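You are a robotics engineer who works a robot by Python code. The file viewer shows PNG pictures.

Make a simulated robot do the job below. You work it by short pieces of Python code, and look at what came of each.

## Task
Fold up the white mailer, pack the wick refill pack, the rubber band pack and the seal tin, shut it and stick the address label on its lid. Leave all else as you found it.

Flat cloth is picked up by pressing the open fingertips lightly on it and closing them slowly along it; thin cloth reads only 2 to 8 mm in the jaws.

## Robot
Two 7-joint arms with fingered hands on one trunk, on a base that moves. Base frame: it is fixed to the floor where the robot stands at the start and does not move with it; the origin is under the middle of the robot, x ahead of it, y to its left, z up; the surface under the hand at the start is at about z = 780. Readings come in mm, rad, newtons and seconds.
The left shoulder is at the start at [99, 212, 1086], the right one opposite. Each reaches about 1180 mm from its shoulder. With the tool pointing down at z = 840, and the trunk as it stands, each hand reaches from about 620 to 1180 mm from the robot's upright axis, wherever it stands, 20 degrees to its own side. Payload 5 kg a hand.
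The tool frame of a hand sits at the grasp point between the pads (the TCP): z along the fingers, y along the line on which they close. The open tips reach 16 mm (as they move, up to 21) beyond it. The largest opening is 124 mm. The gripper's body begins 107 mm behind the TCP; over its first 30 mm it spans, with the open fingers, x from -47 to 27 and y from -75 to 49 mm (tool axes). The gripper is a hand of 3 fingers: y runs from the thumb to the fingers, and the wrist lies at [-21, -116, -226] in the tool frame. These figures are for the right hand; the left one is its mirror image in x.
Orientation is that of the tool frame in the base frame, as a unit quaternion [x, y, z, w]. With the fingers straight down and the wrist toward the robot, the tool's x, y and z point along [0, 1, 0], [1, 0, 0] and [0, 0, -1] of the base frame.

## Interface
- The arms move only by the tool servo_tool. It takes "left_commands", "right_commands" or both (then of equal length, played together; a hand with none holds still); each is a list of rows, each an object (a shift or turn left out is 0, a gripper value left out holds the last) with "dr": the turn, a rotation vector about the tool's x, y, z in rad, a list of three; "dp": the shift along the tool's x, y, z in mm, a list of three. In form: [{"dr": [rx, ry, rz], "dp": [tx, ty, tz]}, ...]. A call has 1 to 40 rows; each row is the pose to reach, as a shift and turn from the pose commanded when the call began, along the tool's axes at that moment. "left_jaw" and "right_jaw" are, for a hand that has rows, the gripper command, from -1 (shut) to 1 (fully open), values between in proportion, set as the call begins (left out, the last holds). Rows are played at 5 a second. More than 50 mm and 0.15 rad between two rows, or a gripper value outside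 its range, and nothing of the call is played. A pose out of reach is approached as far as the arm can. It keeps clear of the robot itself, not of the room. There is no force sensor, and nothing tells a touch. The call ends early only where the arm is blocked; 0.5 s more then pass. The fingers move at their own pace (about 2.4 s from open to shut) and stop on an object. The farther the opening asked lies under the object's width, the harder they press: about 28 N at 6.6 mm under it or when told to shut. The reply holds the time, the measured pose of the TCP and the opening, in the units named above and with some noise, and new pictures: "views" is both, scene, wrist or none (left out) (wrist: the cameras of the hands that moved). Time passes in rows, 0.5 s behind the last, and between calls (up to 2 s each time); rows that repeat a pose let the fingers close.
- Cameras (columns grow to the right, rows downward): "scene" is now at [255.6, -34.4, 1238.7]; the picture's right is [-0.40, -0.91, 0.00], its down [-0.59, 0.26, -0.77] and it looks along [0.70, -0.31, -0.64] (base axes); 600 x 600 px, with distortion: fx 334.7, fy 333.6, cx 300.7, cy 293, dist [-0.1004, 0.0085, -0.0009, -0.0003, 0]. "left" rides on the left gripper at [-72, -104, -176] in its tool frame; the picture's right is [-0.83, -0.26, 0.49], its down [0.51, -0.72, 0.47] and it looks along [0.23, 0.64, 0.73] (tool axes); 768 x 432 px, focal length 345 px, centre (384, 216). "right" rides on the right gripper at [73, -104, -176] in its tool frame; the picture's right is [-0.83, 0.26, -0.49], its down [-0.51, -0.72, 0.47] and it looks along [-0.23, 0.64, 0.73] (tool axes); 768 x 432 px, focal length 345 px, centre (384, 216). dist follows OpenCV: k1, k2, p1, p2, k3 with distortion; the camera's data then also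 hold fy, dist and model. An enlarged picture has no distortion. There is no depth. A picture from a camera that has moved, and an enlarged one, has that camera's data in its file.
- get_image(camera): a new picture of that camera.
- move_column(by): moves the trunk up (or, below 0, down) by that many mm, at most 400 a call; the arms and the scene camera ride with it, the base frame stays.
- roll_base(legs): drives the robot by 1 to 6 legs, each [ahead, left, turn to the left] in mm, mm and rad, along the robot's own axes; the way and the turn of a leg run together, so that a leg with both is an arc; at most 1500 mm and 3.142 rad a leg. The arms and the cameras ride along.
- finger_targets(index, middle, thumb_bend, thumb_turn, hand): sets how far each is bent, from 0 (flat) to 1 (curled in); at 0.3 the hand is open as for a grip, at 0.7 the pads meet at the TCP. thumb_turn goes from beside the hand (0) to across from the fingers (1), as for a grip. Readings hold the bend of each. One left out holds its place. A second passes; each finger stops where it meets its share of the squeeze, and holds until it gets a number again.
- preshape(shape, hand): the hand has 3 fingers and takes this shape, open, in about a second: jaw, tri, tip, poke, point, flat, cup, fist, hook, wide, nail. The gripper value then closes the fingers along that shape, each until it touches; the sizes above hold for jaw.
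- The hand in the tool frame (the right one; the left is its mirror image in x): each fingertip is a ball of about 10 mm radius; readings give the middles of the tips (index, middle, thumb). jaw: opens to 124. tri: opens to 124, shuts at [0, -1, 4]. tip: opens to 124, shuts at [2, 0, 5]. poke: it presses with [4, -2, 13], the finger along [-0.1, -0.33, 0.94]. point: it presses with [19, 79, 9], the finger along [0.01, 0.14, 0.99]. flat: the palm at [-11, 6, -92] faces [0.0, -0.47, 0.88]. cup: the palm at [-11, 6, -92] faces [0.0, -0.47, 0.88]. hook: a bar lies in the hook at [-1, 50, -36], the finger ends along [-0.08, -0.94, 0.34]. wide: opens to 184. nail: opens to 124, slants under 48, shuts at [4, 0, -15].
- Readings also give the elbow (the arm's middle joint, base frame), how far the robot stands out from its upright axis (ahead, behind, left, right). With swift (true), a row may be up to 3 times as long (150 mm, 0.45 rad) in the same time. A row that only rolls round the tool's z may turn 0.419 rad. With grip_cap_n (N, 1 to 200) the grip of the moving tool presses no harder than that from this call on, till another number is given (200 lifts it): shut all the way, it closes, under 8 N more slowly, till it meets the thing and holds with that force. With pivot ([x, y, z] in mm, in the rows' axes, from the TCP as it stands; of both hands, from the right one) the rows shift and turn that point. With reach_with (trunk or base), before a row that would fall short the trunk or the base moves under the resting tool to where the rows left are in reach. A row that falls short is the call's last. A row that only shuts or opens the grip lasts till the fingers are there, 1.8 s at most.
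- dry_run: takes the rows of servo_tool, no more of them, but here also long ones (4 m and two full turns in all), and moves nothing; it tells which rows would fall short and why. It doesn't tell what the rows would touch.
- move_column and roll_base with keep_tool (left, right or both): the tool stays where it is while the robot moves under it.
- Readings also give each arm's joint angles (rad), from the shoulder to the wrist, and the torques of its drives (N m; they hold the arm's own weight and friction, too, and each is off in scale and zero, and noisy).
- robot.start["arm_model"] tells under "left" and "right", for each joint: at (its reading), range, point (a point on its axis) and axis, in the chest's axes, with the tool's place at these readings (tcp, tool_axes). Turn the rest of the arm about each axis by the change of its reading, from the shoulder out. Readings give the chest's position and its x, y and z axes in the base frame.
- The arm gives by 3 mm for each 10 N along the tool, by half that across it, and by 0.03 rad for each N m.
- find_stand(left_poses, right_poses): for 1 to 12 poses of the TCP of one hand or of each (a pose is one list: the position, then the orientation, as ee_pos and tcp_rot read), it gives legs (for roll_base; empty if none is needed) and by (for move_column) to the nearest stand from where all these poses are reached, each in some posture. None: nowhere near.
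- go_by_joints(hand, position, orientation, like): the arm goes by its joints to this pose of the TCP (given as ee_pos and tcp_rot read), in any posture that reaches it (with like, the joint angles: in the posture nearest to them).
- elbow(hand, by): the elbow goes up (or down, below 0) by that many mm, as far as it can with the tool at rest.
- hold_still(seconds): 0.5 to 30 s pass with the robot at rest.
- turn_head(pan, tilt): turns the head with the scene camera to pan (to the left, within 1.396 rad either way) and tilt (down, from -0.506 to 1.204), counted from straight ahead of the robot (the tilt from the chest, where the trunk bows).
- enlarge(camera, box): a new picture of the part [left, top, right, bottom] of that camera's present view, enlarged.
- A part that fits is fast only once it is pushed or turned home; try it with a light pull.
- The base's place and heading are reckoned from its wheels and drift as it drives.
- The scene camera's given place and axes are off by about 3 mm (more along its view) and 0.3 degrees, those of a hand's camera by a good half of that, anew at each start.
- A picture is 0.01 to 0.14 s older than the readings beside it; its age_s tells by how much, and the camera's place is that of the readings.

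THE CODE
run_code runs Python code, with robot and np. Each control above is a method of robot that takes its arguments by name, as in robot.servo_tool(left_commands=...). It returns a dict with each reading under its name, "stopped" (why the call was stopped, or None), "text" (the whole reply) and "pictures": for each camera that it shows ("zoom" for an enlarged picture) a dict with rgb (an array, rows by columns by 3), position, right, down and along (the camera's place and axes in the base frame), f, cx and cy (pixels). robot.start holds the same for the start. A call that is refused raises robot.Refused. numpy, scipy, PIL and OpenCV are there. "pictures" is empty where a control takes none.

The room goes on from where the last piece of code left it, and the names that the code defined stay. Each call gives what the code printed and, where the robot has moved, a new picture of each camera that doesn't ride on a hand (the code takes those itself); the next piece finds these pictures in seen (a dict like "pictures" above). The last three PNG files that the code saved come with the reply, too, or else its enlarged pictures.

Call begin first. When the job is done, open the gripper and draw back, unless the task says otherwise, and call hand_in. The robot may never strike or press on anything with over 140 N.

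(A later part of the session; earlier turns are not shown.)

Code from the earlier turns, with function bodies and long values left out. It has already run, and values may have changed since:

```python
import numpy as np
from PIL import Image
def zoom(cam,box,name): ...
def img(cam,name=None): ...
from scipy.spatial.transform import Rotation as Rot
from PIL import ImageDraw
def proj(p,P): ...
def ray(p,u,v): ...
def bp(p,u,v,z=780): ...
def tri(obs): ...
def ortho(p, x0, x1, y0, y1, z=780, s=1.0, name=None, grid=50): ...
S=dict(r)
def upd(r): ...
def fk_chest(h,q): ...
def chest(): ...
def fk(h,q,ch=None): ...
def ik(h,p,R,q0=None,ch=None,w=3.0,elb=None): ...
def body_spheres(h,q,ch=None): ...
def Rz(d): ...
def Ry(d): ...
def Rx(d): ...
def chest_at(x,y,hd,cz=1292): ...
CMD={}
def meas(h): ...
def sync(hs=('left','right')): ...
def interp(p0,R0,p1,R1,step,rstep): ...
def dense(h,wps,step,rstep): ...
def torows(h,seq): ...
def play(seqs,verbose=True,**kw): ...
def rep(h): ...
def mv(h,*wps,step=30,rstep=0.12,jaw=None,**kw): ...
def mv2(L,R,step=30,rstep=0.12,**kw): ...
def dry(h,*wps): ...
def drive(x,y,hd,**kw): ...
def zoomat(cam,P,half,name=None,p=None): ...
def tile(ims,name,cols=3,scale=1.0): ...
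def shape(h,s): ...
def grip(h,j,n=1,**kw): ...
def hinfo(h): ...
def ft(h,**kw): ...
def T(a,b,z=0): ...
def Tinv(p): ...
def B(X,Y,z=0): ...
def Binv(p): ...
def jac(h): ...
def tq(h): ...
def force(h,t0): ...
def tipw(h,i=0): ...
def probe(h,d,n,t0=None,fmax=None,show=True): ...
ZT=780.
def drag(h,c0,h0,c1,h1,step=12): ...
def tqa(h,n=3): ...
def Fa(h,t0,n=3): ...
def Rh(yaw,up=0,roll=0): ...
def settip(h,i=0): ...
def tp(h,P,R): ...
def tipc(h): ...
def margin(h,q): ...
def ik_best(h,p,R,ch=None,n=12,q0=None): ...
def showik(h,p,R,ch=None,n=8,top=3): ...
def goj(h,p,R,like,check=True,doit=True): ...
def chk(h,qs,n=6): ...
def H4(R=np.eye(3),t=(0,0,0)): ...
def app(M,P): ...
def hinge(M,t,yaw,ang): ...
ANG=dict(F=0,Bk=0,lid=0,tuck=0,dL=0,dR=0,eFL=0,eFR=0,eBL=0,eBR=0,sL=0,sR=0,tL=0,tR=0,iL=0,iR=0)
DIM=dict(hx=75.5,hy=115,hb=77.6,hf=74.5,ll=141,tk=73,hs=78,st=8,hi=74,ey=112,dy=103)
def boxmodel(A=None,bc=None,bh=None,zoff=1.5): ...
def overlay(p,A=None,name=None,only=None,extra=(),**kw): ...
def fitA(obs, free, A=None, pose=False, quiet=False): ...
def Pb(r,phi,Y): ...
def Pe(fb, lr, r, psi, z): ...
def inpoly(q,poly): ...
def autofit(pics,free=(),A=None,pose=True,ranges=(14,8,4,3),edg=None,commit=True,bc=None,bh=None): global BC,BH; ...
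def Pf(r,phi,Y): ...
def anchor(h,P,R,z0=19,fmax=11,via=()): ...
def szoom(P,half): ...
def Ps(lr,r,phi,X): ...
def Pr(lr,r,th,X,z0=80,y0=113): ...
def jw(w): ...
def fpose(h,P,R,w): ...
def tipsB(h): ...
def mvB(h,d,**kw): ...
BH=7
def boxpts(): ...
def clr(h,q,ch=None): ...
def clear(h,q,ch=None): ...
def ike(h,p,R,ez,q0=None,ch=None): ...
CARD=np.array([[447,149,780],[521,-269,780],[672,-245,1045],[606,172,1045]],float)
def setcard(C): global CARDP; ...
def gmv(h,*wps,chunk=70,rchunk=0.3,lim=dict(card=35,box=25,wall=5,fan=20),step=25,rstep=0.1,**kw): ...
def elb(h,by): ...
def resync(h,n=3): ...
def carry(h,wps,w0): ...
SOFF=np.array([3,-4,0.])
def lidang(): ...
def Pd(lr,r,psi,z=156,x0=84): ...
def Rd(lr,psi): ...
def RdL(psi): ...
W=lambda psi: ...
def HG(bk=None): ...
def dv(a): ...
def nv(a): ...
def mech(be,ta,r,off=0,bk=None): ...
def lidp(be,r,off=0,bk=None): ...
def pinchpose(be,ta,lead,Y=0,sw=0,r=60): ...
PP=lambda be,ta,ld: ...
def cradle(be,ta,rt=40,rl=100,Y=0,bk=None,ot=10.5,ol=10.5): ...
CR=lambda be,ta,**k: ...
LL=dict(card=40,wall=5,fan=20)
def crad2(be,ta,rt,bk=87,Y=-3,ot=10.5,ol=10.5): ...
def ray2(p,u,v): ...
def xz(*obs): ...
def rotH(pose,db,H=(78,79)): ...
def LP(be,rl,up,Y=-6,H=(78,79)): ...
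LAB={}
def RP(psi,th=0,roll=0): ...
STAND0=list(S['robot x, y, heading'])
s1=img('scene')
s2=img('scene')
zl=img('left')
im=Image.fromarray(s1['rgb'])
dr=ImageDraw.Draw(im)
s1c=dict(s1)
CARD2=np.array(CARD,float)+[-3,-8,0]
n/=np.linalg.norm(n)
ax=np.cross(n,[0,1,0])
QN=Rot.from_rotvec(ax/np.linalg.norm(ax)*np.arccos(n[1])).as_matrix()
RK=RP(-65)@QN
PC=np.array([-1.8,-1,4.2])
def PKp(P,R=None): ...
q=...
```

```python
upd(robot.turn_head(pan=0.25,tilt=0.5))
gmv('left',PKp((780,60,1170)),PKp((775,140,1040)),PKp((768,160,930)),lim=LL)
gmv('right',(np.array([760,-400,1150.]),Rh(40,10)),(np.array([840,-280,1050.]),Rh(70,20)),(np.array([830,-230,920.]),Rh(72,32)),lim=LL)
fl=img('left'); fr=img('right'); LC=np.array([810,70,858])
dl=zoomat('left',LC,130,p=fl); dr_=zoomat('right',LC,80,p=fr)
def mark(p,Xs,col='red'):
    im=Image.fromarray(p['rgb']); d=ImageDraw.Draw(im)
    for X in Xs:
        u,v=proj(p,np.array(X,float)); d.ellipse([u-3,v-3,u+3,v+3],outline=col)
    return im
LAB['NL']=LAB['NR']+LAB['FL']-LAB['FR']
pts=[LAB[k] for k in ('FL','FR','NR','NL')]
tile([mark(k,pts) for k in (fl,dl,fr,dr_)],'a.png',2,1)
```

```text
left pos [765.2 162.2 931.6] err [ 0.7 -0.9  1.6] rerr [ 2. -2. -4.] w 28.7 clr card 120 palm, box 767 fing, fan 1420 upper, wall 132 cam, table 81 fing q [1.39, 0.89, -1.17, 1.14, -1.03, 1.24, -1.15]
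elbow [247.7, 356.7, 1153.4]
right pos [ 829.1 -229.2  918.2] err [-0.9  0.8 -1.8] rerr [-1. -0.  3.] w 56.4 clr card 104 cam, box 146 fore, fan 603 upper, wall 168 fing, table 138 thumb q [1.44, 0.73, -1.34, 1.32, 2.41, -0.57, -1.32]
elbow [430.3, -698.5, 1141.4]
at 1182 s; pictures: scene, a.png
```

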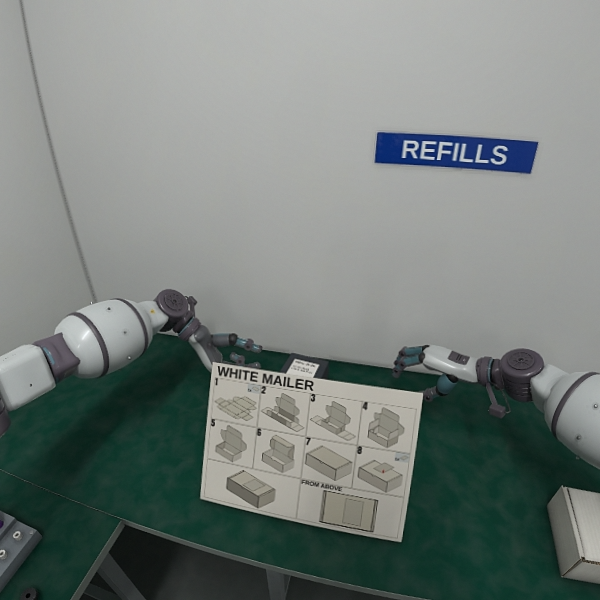

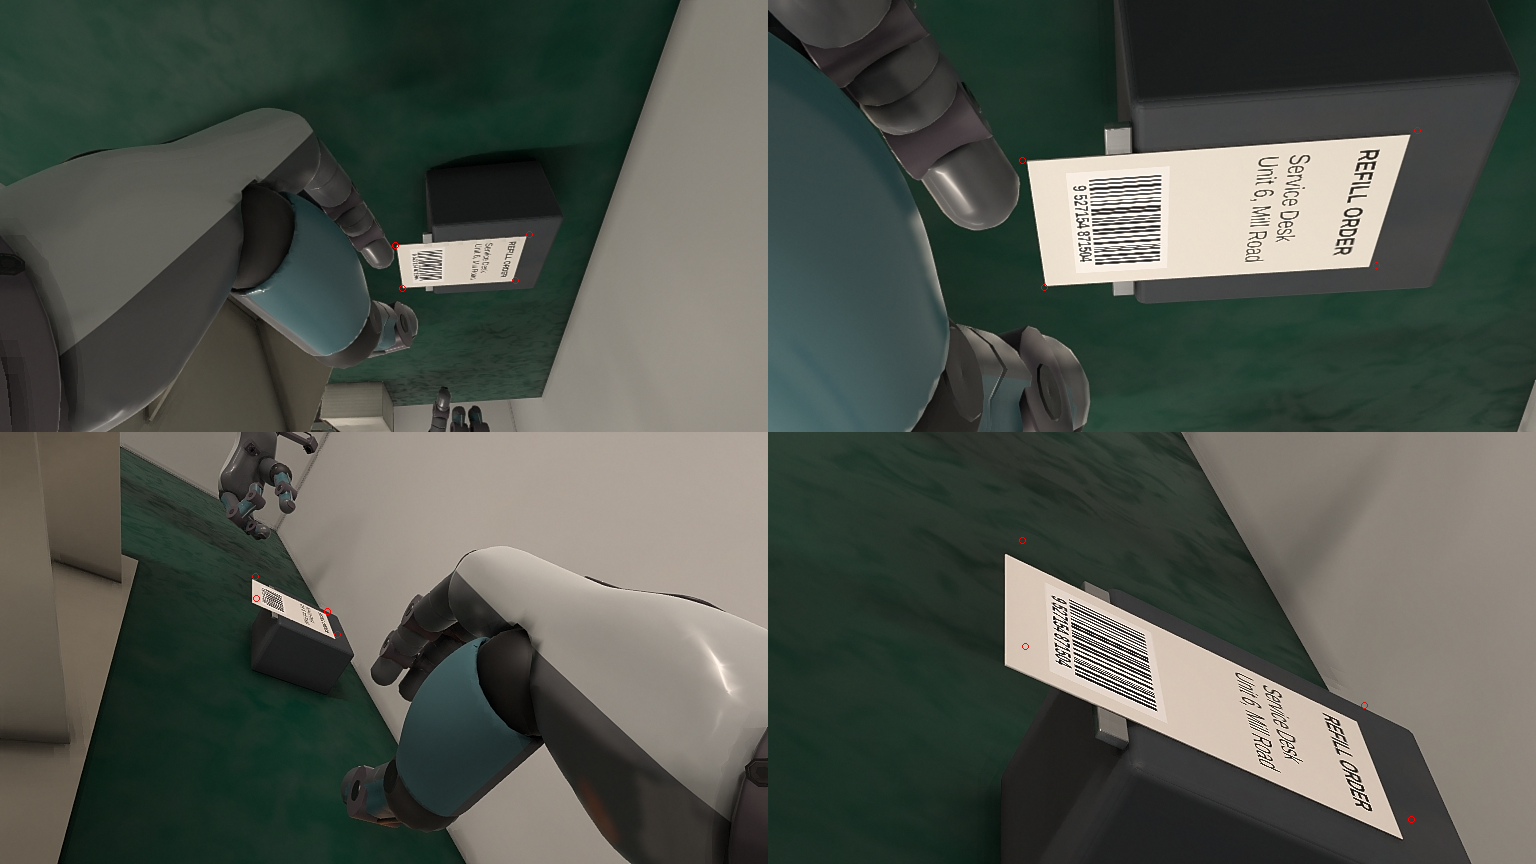

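```python
o={'NL':[(dl,260,161),(dr_,237,122)],'NR':[(dl,277,286),(dr_,237,233)],'FL':[(dl,642,135),(dr_,587,290)],'FR':[(dl,602,267),(dr_,635,407)],'barLn':[(dl,337,128),(dr_,317,150)],'barRn':[(dl,346,295),(dr_,330,298)]}
for k,v in o.items():
    X,e=tri(v); print(k,X,e,'left only',bp(dl,*v[0][1:],858.5),'right only',bp(dr_,*v[1][1:],858.5))
gmv('left',PKp((762,140,880)),PKp((762,132,858)),lim=LL)
fl=img('left'); fr=img('right')
dl=zoomat('left',[780,100,858],100,p=fl); dr_=zoomat('right',[775,100,858],45,p=fr)
T3=[tipw('left',0),tipw('left',2)]
print(T3)
tile([mark(k,T3) for k in (fl,dl,fr,dr_)],'a.png',2,1)
```

```text
NL [769.9 100.5 854.6] [2.2 2.2] left only [772.4 105.2 858.5] right only [766.2  88.5 858.5]
NR [771.3  24.2 854.2] [1.6 1.6] left only [773.2  31.3 858.5] right only [767.9  12.9 858.5]
FL [883.5 103.2 855. ] [1.1 1.1] left only [882.8 106.9 858.5] right only [877.9  90.6 858.5]
FR [885.8  27.6 854.8] [0.8 0.8] left only [884.6  33.2 858.5] right only [880.4  16.9 858.5]
barLn [794.  113.2 853.6] [1.7 1.7] left only [795.4 118.8 858.5] right only [789.6  97.4 858.5]
barRn [796.   13.6 853. ] [1.7 1.7] left only [797.3  22.6 858.5] right only [791.1  -0.6 858.5]
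left pos [756.7 134.6 859.1] err [-1.8 -0.5  1.1] rerr [ 4. -2.  2.] w 28.7 clr card 98 fore, box 737 fing, fan 1415 upper, wall 142 cam, table 11 fing q [1.31, 0.83, -1.17, 1.11, -1.05, 1.16, -1.2]
elbow [251.1, 336.9, 1122.0]
[array([753.2, 131.4, 834.7]), array([765.4, 130.4, 882.1])]
at 1184 s; pictures: scene, a.png
```

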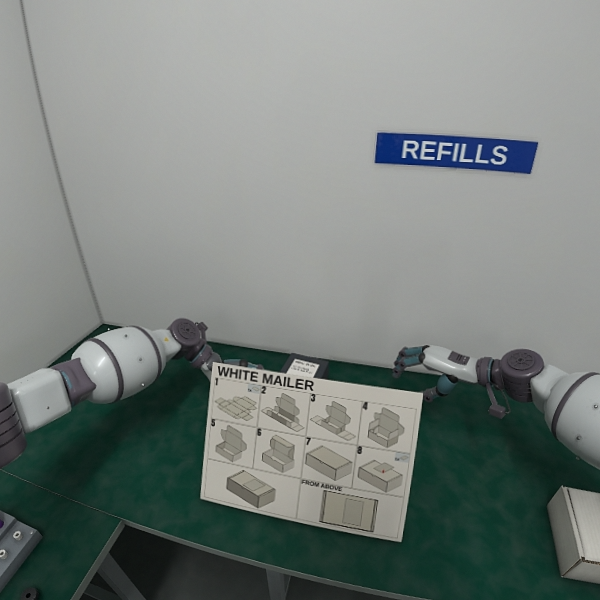

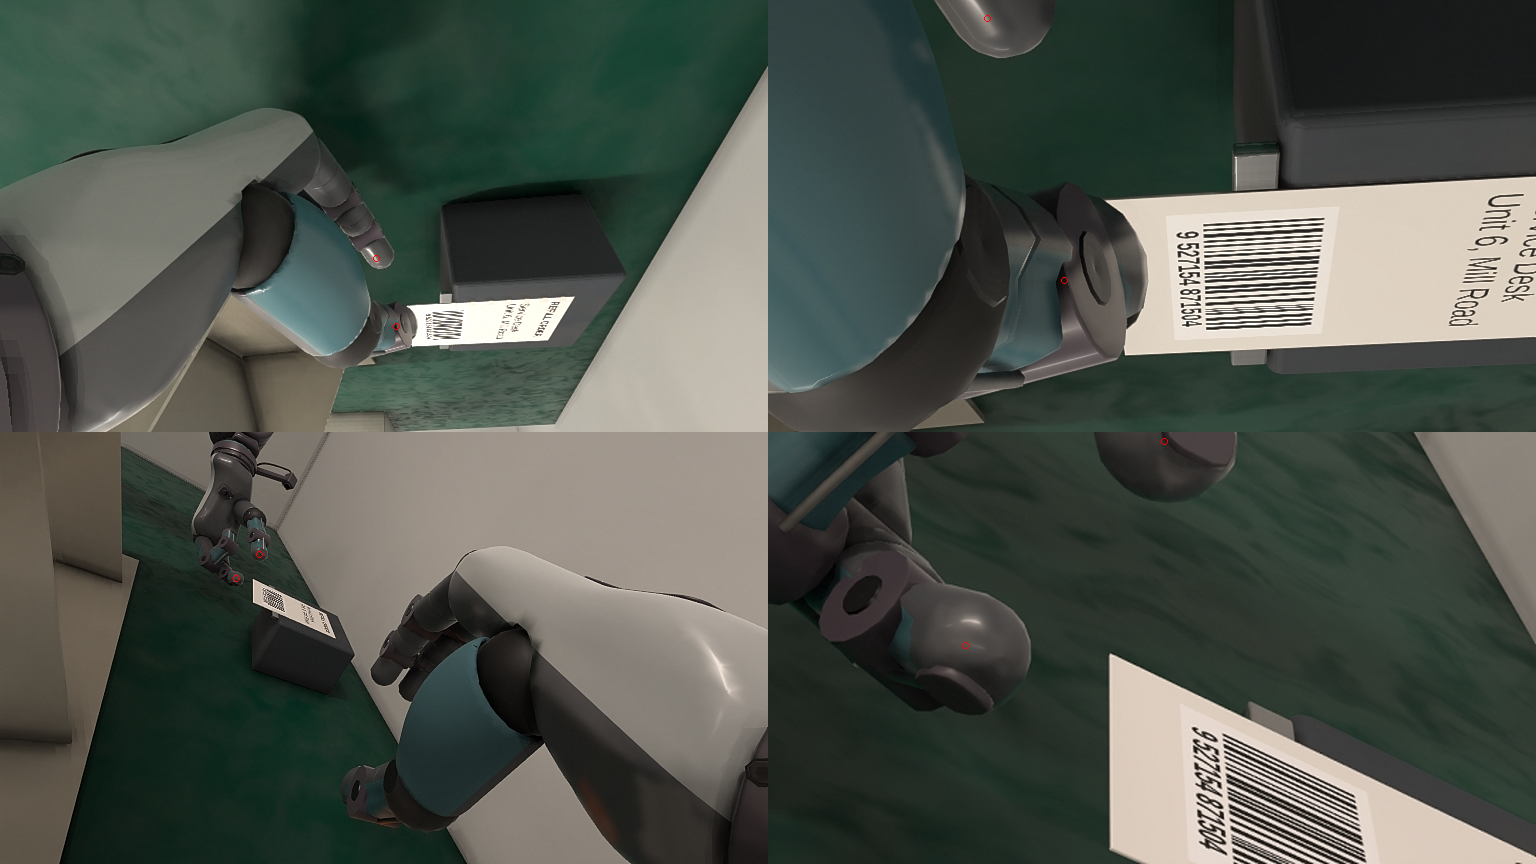

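```python
LAB.update(NL=np.array([769.9,100.5,855]),NR=np.array([771.3,24.2,855]),FL=np.array([883.5,103.2,855]),FR=np.array([885.8,27.6,855]))
grip('left',jw(22),2)
mv('left',PKp((766,120,854.5)),PKp((776,98,854.5)),PKp((782.5,81,854.5)),step=6)
grip('left',jw(10),2)
fl=img('left'); fr=img('right')
dl=zoomat('left',[790,80,855],100,p=fl); dr_=zoomat('right',[785,80,855],45,p=fr)
T3=[tipw('left',0),tipw('left',2)]
print(T3,S['left_gripper_width'])
tile([mark(k,T3) for k in (dl,dr_)],'a.png',2,1)
```

```text
left pos [781.2  84.  855.1] err [ 2.2 -0.1  0.6] rerr [ 4. -2.  2.] w 21.5 clr card 53 fore, box 687 fing, fan 1408 upper, wall 129 cam, table 7 fing q [1.33, 0.77, -1.21, 1.11, -1.07, 1.11, -1.15]
[array([781.9,  81. , 839. ]), array([787. ,  81.6, 869.8])] 12.0
at 1189 s; pictures: scene, a.png
```

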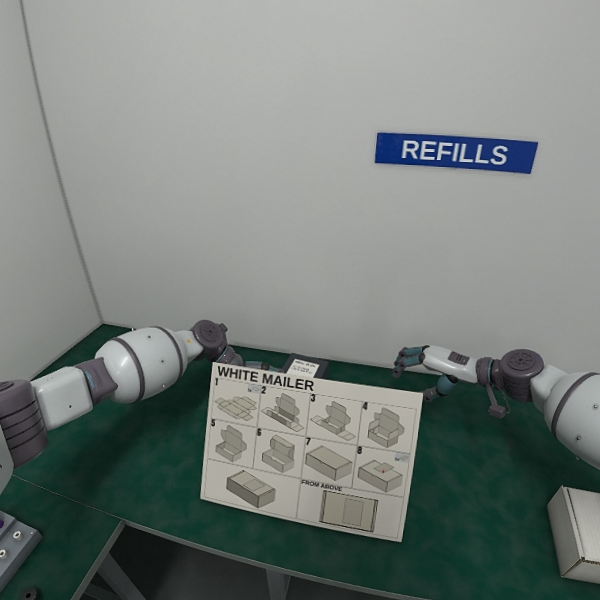

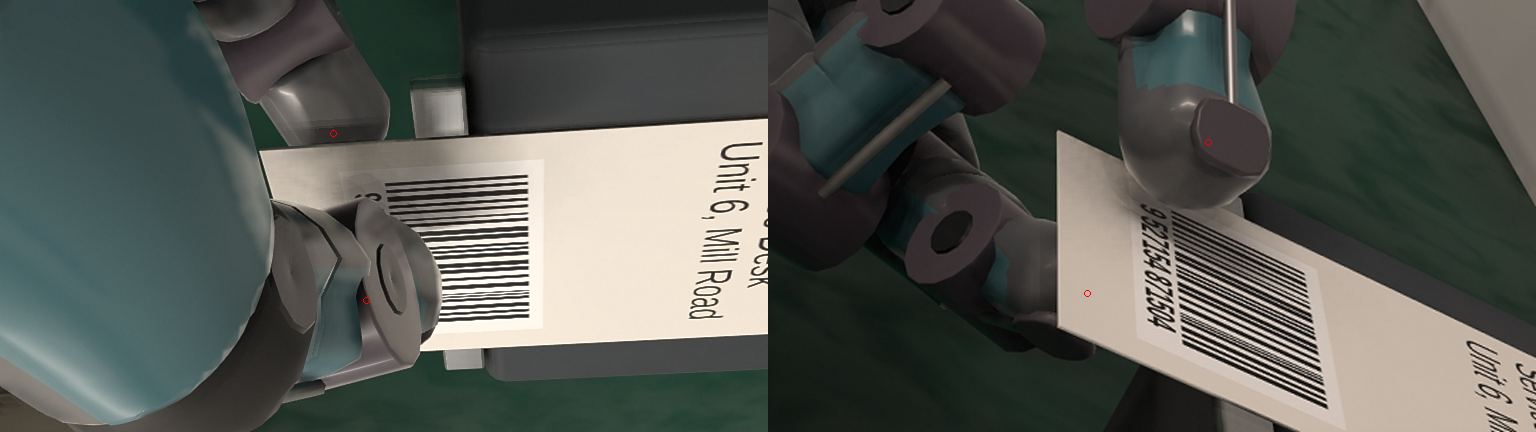

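```python
mv('left',CMD['left'][0]+[-2,0,0],verbose=False)
t0L=tqa('left',3)
grip('left',-1,5,grip_cap_n=12)
print(S['left_gripper_width'],S['left_fingertips'],tipw('left',0),tipw('left',2),Fa('left',t0L))
fl=img('left'); fr=img('right')
dl=zoomat('left',[820,80,855],130,p=fl); dr_=zoomat('right',[815,70,855],70,p=fr)
pts=[LAB[k] for k in ('FL','FR','NR','NL')]
tile([mark(k,pts) for k in (dl,dr_)],'a.png',2,1)
```

```text
0.0 [[-4.3, 5.9, 5.1], [12.8, -3.8, -68.0], [0.7, -9.0, 3.9]] [782.1  80.5 849.4] [781.1  79.2 865. ] [ 2.3 -1.3  3.2]
at 1194 s; pictures: scene, a.png
```

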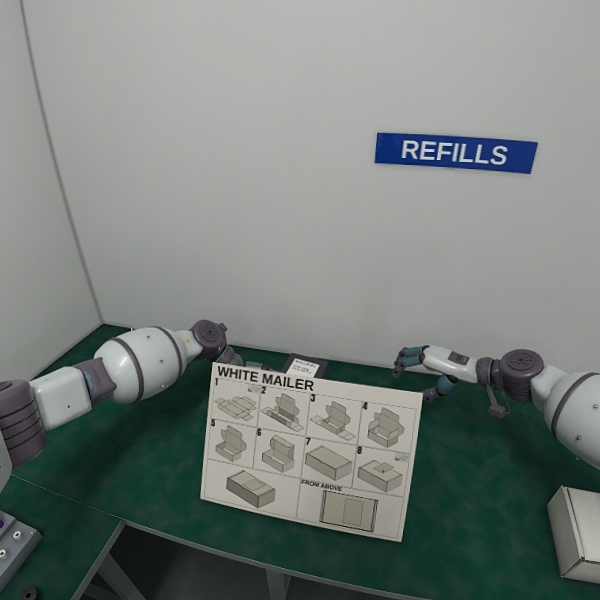

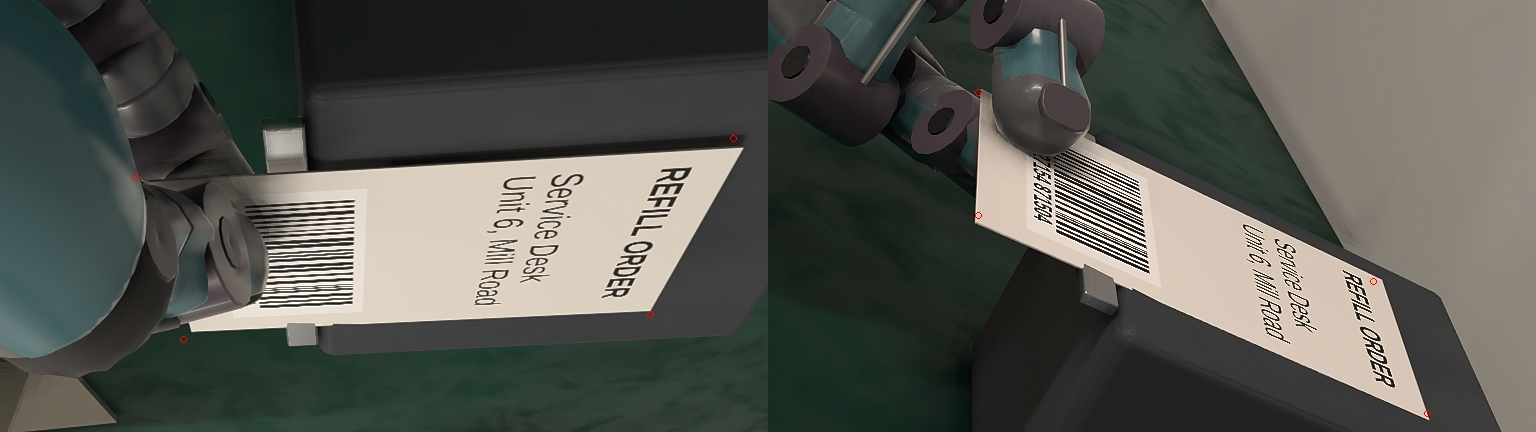

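```python
probe('left',[-1.5,0,3],4,t0=t0L)
fl=img('left'); fr=img('right')
dl=zoomat('left',[820,80,860],130,p=fl); dr_=zoomat('right',[815,70,860],70,p=fr)
tile([mark(k,pts) for k in (dl,dr_)],'a.png',2,1)
```

```text
[775.5  84.1 857.5] [-0.4  0.2  0.6] F [0.2 0.1 0.2] tips z [850.8 873.4 866.2] 0.0
[774.   84.1 860.5] [0.2 0.1 0. ] F [-0.3 -0.6  0.1] tips z [851.9 875.7 868.6] 0.0
[772.5  84.1 863.5] [1.2 0.6 0.4] F [ 0.4  0.1 -0.1] tips z [855.3 879.2 872. ] 0.0
[771.   84.1 866.5] [1.  0.3 0.9] F [ 0.1 -0.1  0.1] tips z [858.8 882.5 875.5] 0.0
at 1196 s; pictures: scene, a.png
```

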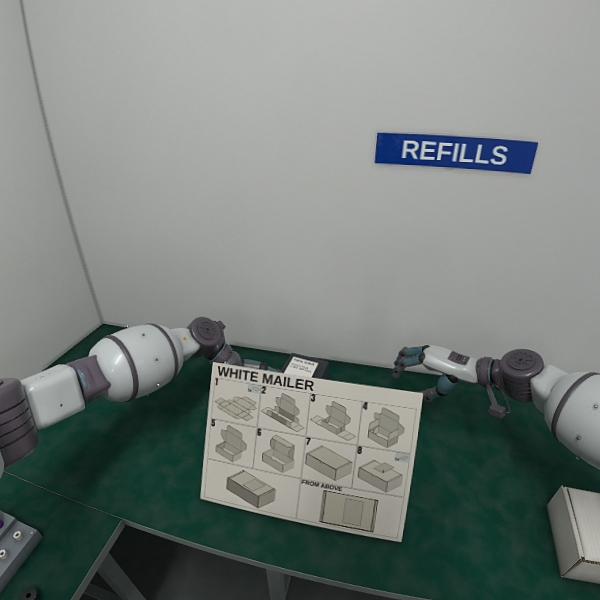

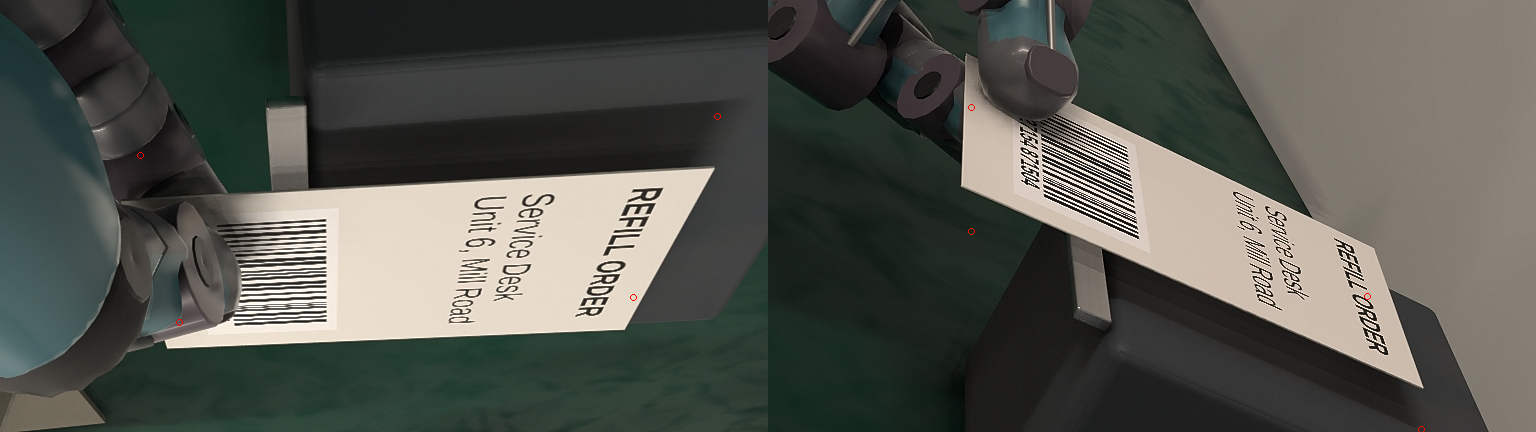

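```python
p,R=meas('left')
o={'NR':[(dl,166,348),(dr_,193,186)],'FL':[(dl,714,168),(dr_,606,247)],'FR':[(dl,627,330),(dr_,655,388)]}
LT={}
for k,v in o.items():
    X,e=tri(v); LT[k]=R.T@(X-p); print(k,X,e,LT[k])
LT['NL']=LT['NR']+LT['FL']-LT['FR']
fl0=img('left')
gmv('left',PKp((778,95,920)),PKp((778,100,1030)),PKp((770,70,1130)),PKp((700,0,1190)),lim=LL,step=18)
fl1=img('left')
gmv('right',(np.array([830,-290,1060.]),Rh(65,20)),(np.array([740,-420,1160.]),Rh(35,10)),(np.array([600,-460,1170.]),Rh(12,10)),lim=LL)
def labw(): p,R=meas('left'); return [p+R@LT[k] for k in ('NL','NR','FR','FL')]
fl2=img('left')
tile([Image.fromarray(fl0['rgb']),Image.fromarray(fl1['rgb']),mark(fl2,labw())],'a.png',2,1)
```

```text
NR [766.6  26.2 862.6] [1.2 1.2] [28.5  4.7 51.1]
FL [878.  105.2 868. ] [0.1 0.1] [-101.6  -27.6   24.3]
FR [880.9  29.7 864.4] [0.1 0.1] [-72.7 -26.4  94.2]
left pos [ 697.     2.  1189.3] err [ 0.5 -1.1 -0.7] rerr [ 4. -4.  3.] w 0.0 clr card 80 fing, box 670 fing, fan 1420 fing, wall 223 cam, table 340 fing q [1.66, 1.01, -1.16, 1.73, -1.09, 1.2, -0.52]
elbow [229.3, 390.7, 1249.1]
right pos [ 598.5 -457.4 1167.8] err [-1.5  2.6 -2.2] rerr [ 3.  3. -0.] w 56.4 clr card 255 fing, box 351 thumb, fan 486 upper, wall 405 fing, table 415 thumb q [2.48, 1.38, -2.0, 2.4, 1.03, -1.11, 1.08]
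elbow [228.6, -891.0, 1361.6]
at 1215 s; pictures: scene, a.png
```

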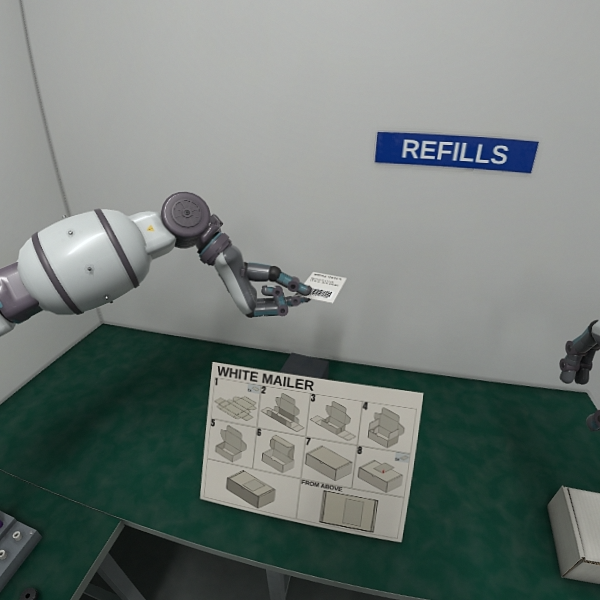

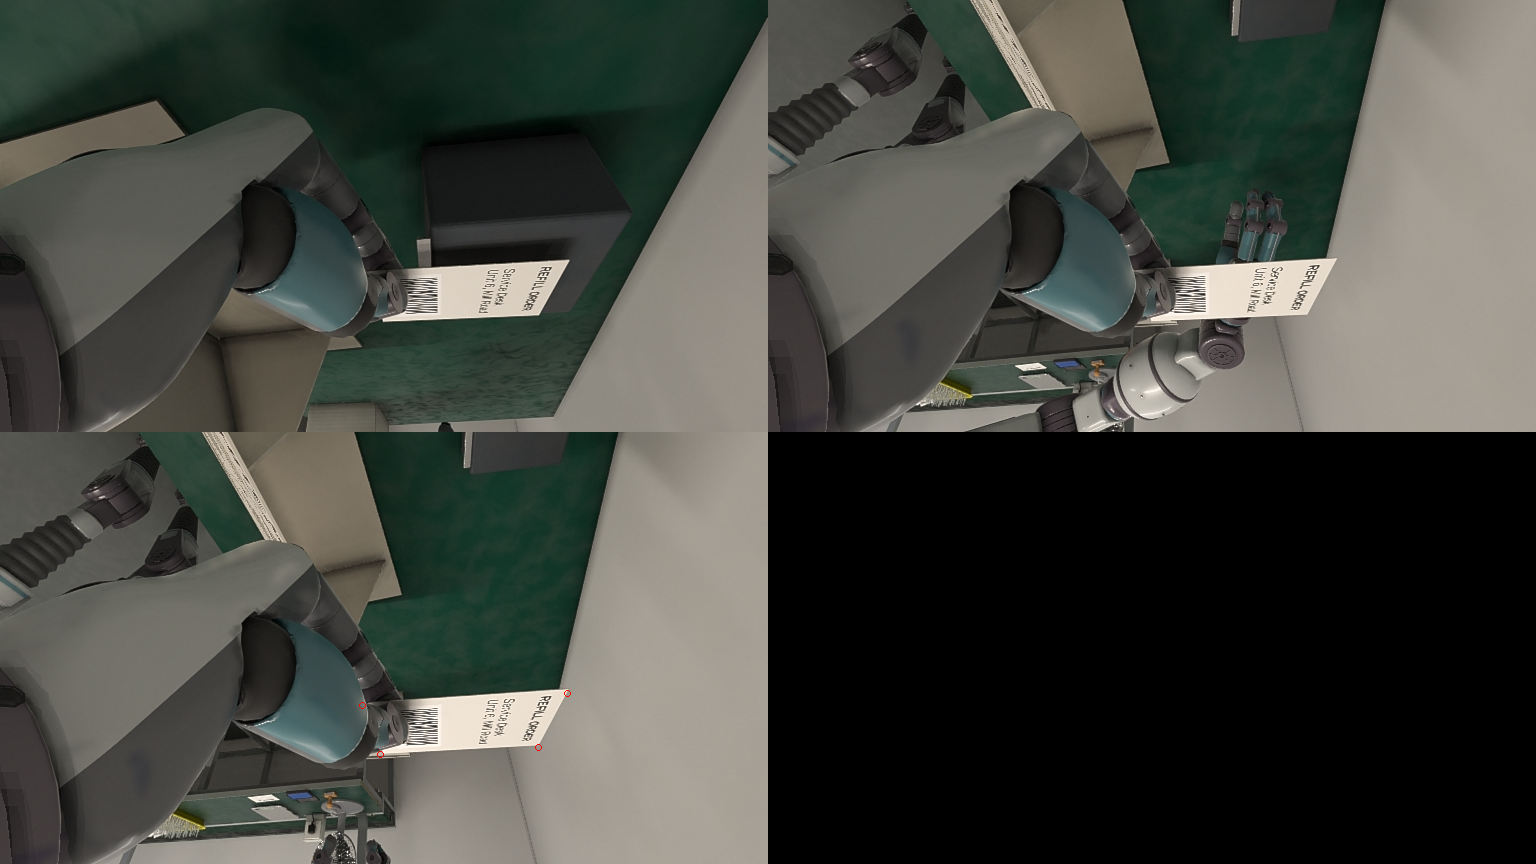

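```python
upd(robot.turn_head(pan=0.0,tilt=0.72))
drive(-53,-658,4)
rep('left'); rep('right')
ANG.update(Bk=89,lid=91,tuck=88); DIM['ll']=146
z=szoom(B(0,0,60),65); fl=img('left')
EB={'front':[0,1,2,3],'sL':[1],'sR':[1],'lid':[3]}
a,x=autofit([z],[],edg=EB,ranges=(25,14,8,4,3))
tile([overlay(z,only=['front','lid','tL','tR']),mark(fl,labw())],'a.png',2,1)
```

```text
drive None [-54.7, -657.7, 0.061]
left pos [ 678.6 -458.4 1189.1] err [0. 0. 0.] rerr [0. 0. 0.] w 0.0 clr card 143 fing, box 312 fing, fan 971 fing, wall 302 cam, table 339 fing q [1.66, 1.01, -1.16, 1.73, -1.09, 1.2, -0.52]
right pos [ 551.6 -914.  1169.6] err [0. 0. 0.] rerr [0. 0. 0.] w 56.4 clr card 662 fing, box 361 thumb, fan 196 upper, wall 521 fing, table 416 thumb q [2.48, 1.38, -2.0, 2.39, 1.03, -1.11, 1.08]
fit {} [ 619.6 -700.9    1.5] n 133 med 0.86
at 1222 s; pictures: scene, a.png
```

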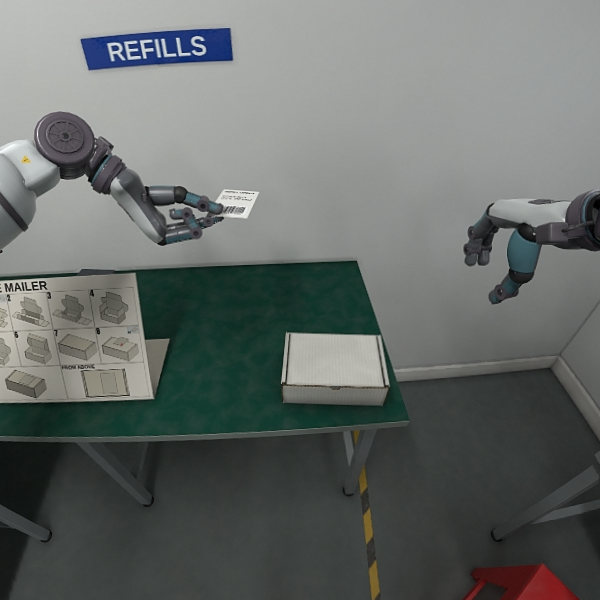

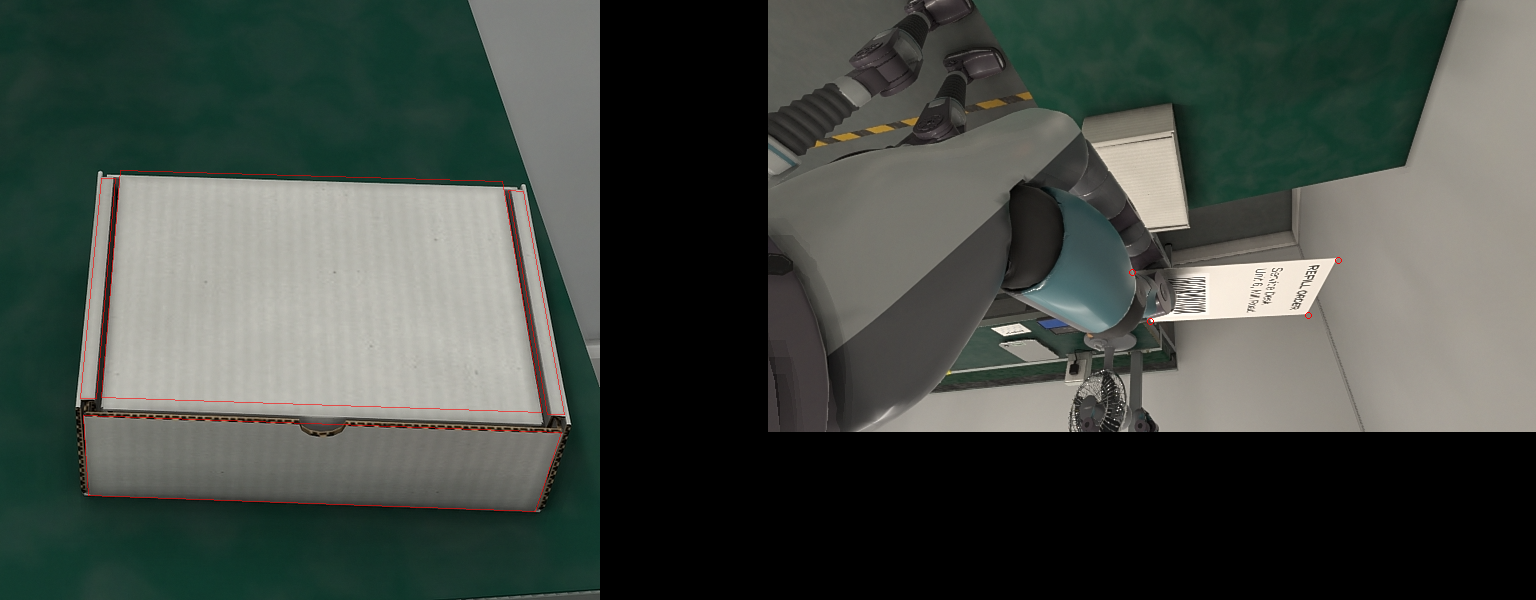

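```python
print([Binv(bp(z,u,v,ZT+80)).round(1) for u,v in [(119,177),(505,188),(543,424),(101,411)]])
BOXP=boxpts(); setcard(np.array(CARD,float)+[-3,-10,0])
resync('left',2); resync('right',1)
def labframe():
    ex=(LT['FR']-LT['NR'])+(LT['FL']-LT['NL']); ex/=np.linalg.norm(ex)
    ey=(LT['FL']-LT['FR'])+(LT['NL']-LT['NR']); ey-=ex*(ey@ex); ey/=np.linalg.norm(ey)
    return (LT['FL']+LT['FR'])/2,np.stack([ex,ey,np.cross(ex,ey)],1)
def labpose(P,phi,yaw=0,roll=0):
    c,M=labframe(); R=Rz(BH+yaw)@Ry(phi)@Rx(roll)@M.T
    return (np.array(P,float)-R@c,R)
pp,RR=labpose(B(57,-21,80),20); print([Binv(pp+RR@LT[k]).round(1) for k in LT],Binv(pp))
q,e=ik('left',pp,RR,w=1); print(q.round(2),e,clear('left',q))
gmv('left',labpose(B(70,60,280),10),labpose(B(57,-21,150),20),lim=LL,step=20,rstep=0.07)
shape('right','point'); print(settip('right'))
RR_=Rh(BH+65,0)
gmv('right',tp('right',B(45,-150,220),Rh(BH+45,0)),tp('right',B(60,-90,130),RR_),lim=LL)
mv('left',labpose(B(57,-21,92),20),step=10)
z=szoom(B(0,-10,90),55); fr=img('right'); fl=img('left')
tgt=[B(57,17,80),B(57,-59,80),B(-57,17,80),B(-57,-59,80)]
tile([mark(z,labw()+tgt),mark(fr,labw()+tgt),mark(fl,labw()+tgt)],'a.png',2,1)
```

```text
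[array([ 71.1, 105.3,  80. ]), array([  71.5, -105.2,   80. ]), array([ -75.7, -103.8,   80. ]), array([-77. , 104.6,  80. ])]
[array([-50.2, -58.8, 119. ]), array([56.8, 16.8, 80.1]), array([ 57.2, -58.8,  79.9]), array([-50.7,  16.8, 119.2])] [-42.8  -0.6 118.3]
[ 1.4  0.7 -1.4  1.8 -1.4  0.8 -0.1] 0.005415880210426017 card 145 fore, box -3 fing, fan 711 fing, wall 418 cam, table 64 fing
left pos [ 577.6 -703.4  966.2] err [ 0.7 -0.7 -2.1] rerr [ 0.  3. -3.] w 0.0 clr card 167 fore, box 58 fing, fan 702 fing, wall 417 cam, table 133 fing q [1.46, 0.73, -1.39, 1.89, -1.35, 0.89, -0.02]
elbow [309.1, -134.2, 1144.7]
[19.2 79.3 -0.9]
right pos [ 670.  -867.7  908.4] err [ 2.1  2.  -0.7] rerr [ 1. -4. -1.] w 118.8 clr card 536 fing, box 89 fing, fan 164 upper, wall 403 fing, table 166 thumb q [1.98, 1.0, -2.02, 1.7, 1.98, -0.6, -0.69]
elbow [326.0, -1237.2, 1308.7]
left pos [ 577.6 -703.3  910.5] err [ 0.7 -0.6  0.2] rerr [ 1.  1. -2.] w 0.0 clr card 149 fore, box 6 fing, fan 709 fing, wall 417 cam, table 77 fing q [1.4, 0.71, -1.42, 1.83, -1.36, 0.84, -0.1]
at 1240 s; pictures: scene, a.png
```

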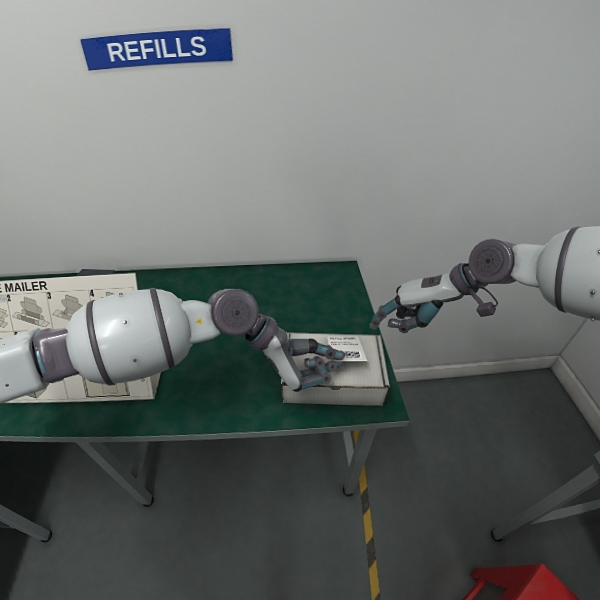

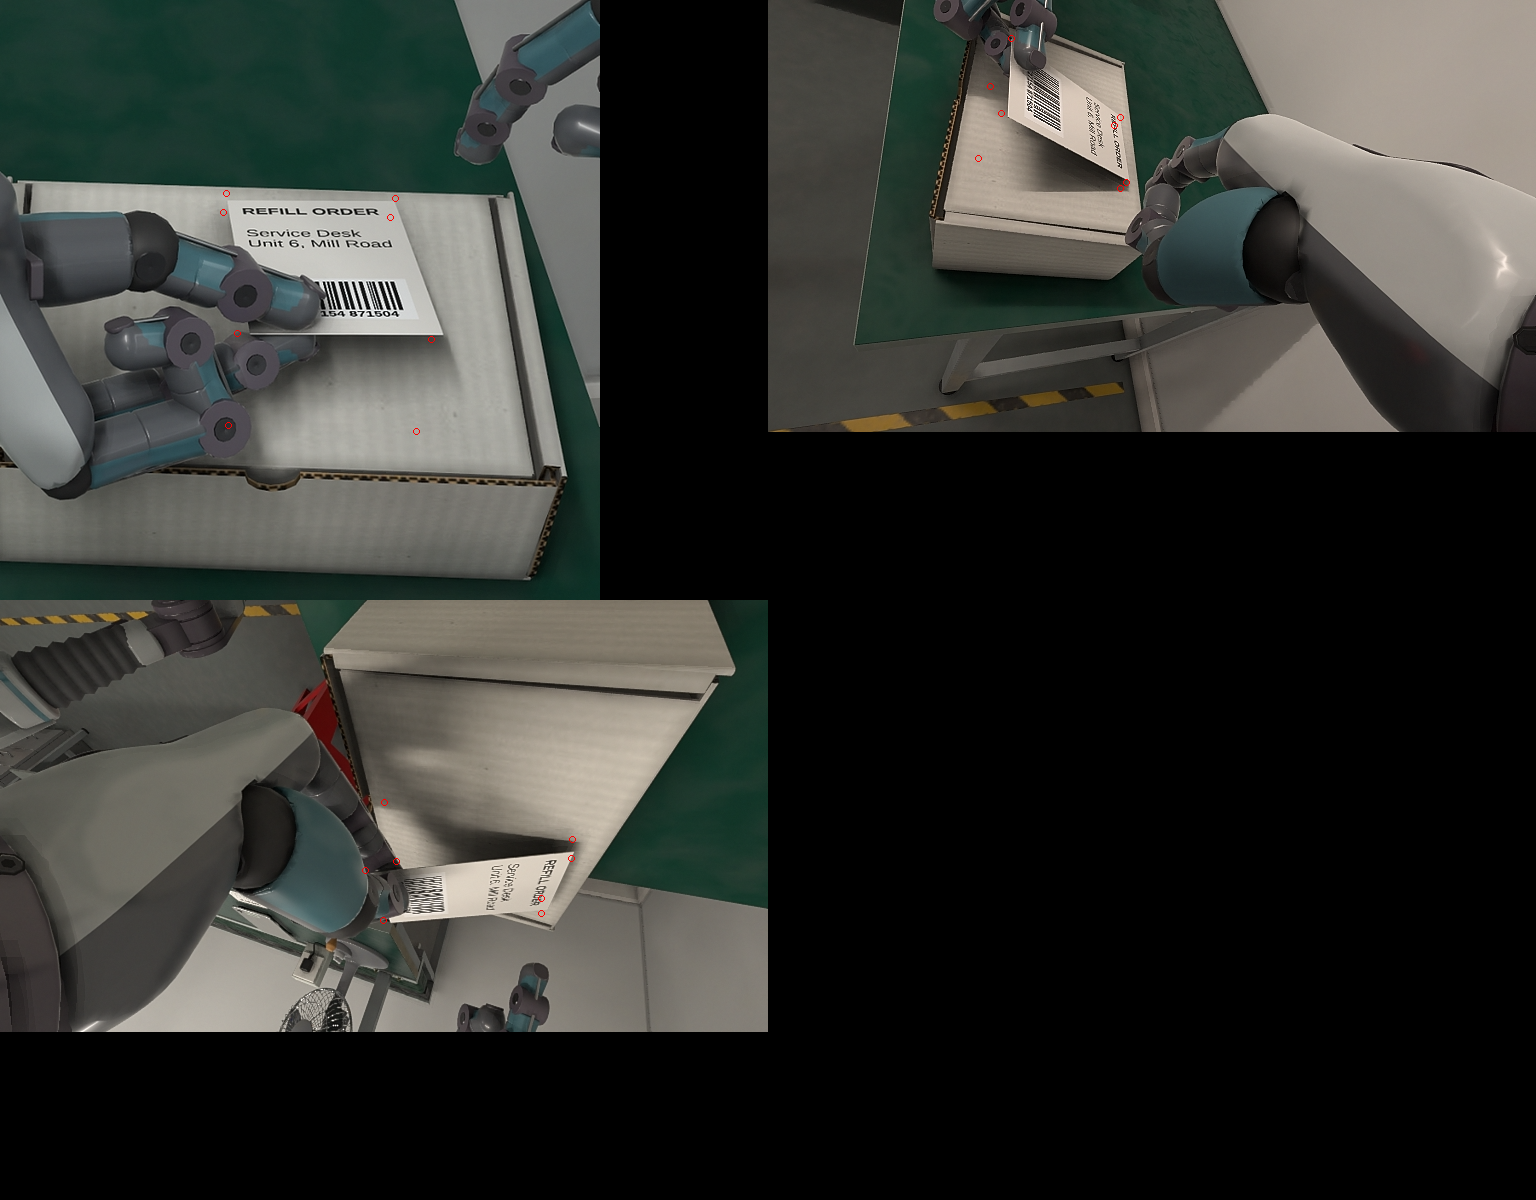

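```python
zr=zoomat('right',B(0,0,95),190,p=fr); zl=zoomat('left',B(20,-10,90),250,p=fl)
Image.fromarray(zr['rgb']).resize((1536,864),Image.LANCZOS).save('a.png')
Image.fromarray(zl['rgb']).resize((1536,864),Image.LANCZOS).save('b.png')
Image.fromarray(z['rgb']).resize((1200,1200),Image.LANCZOS).save('c.png')
```

```text
at 1240 s; pictures: a.png, b.png, c.png
```

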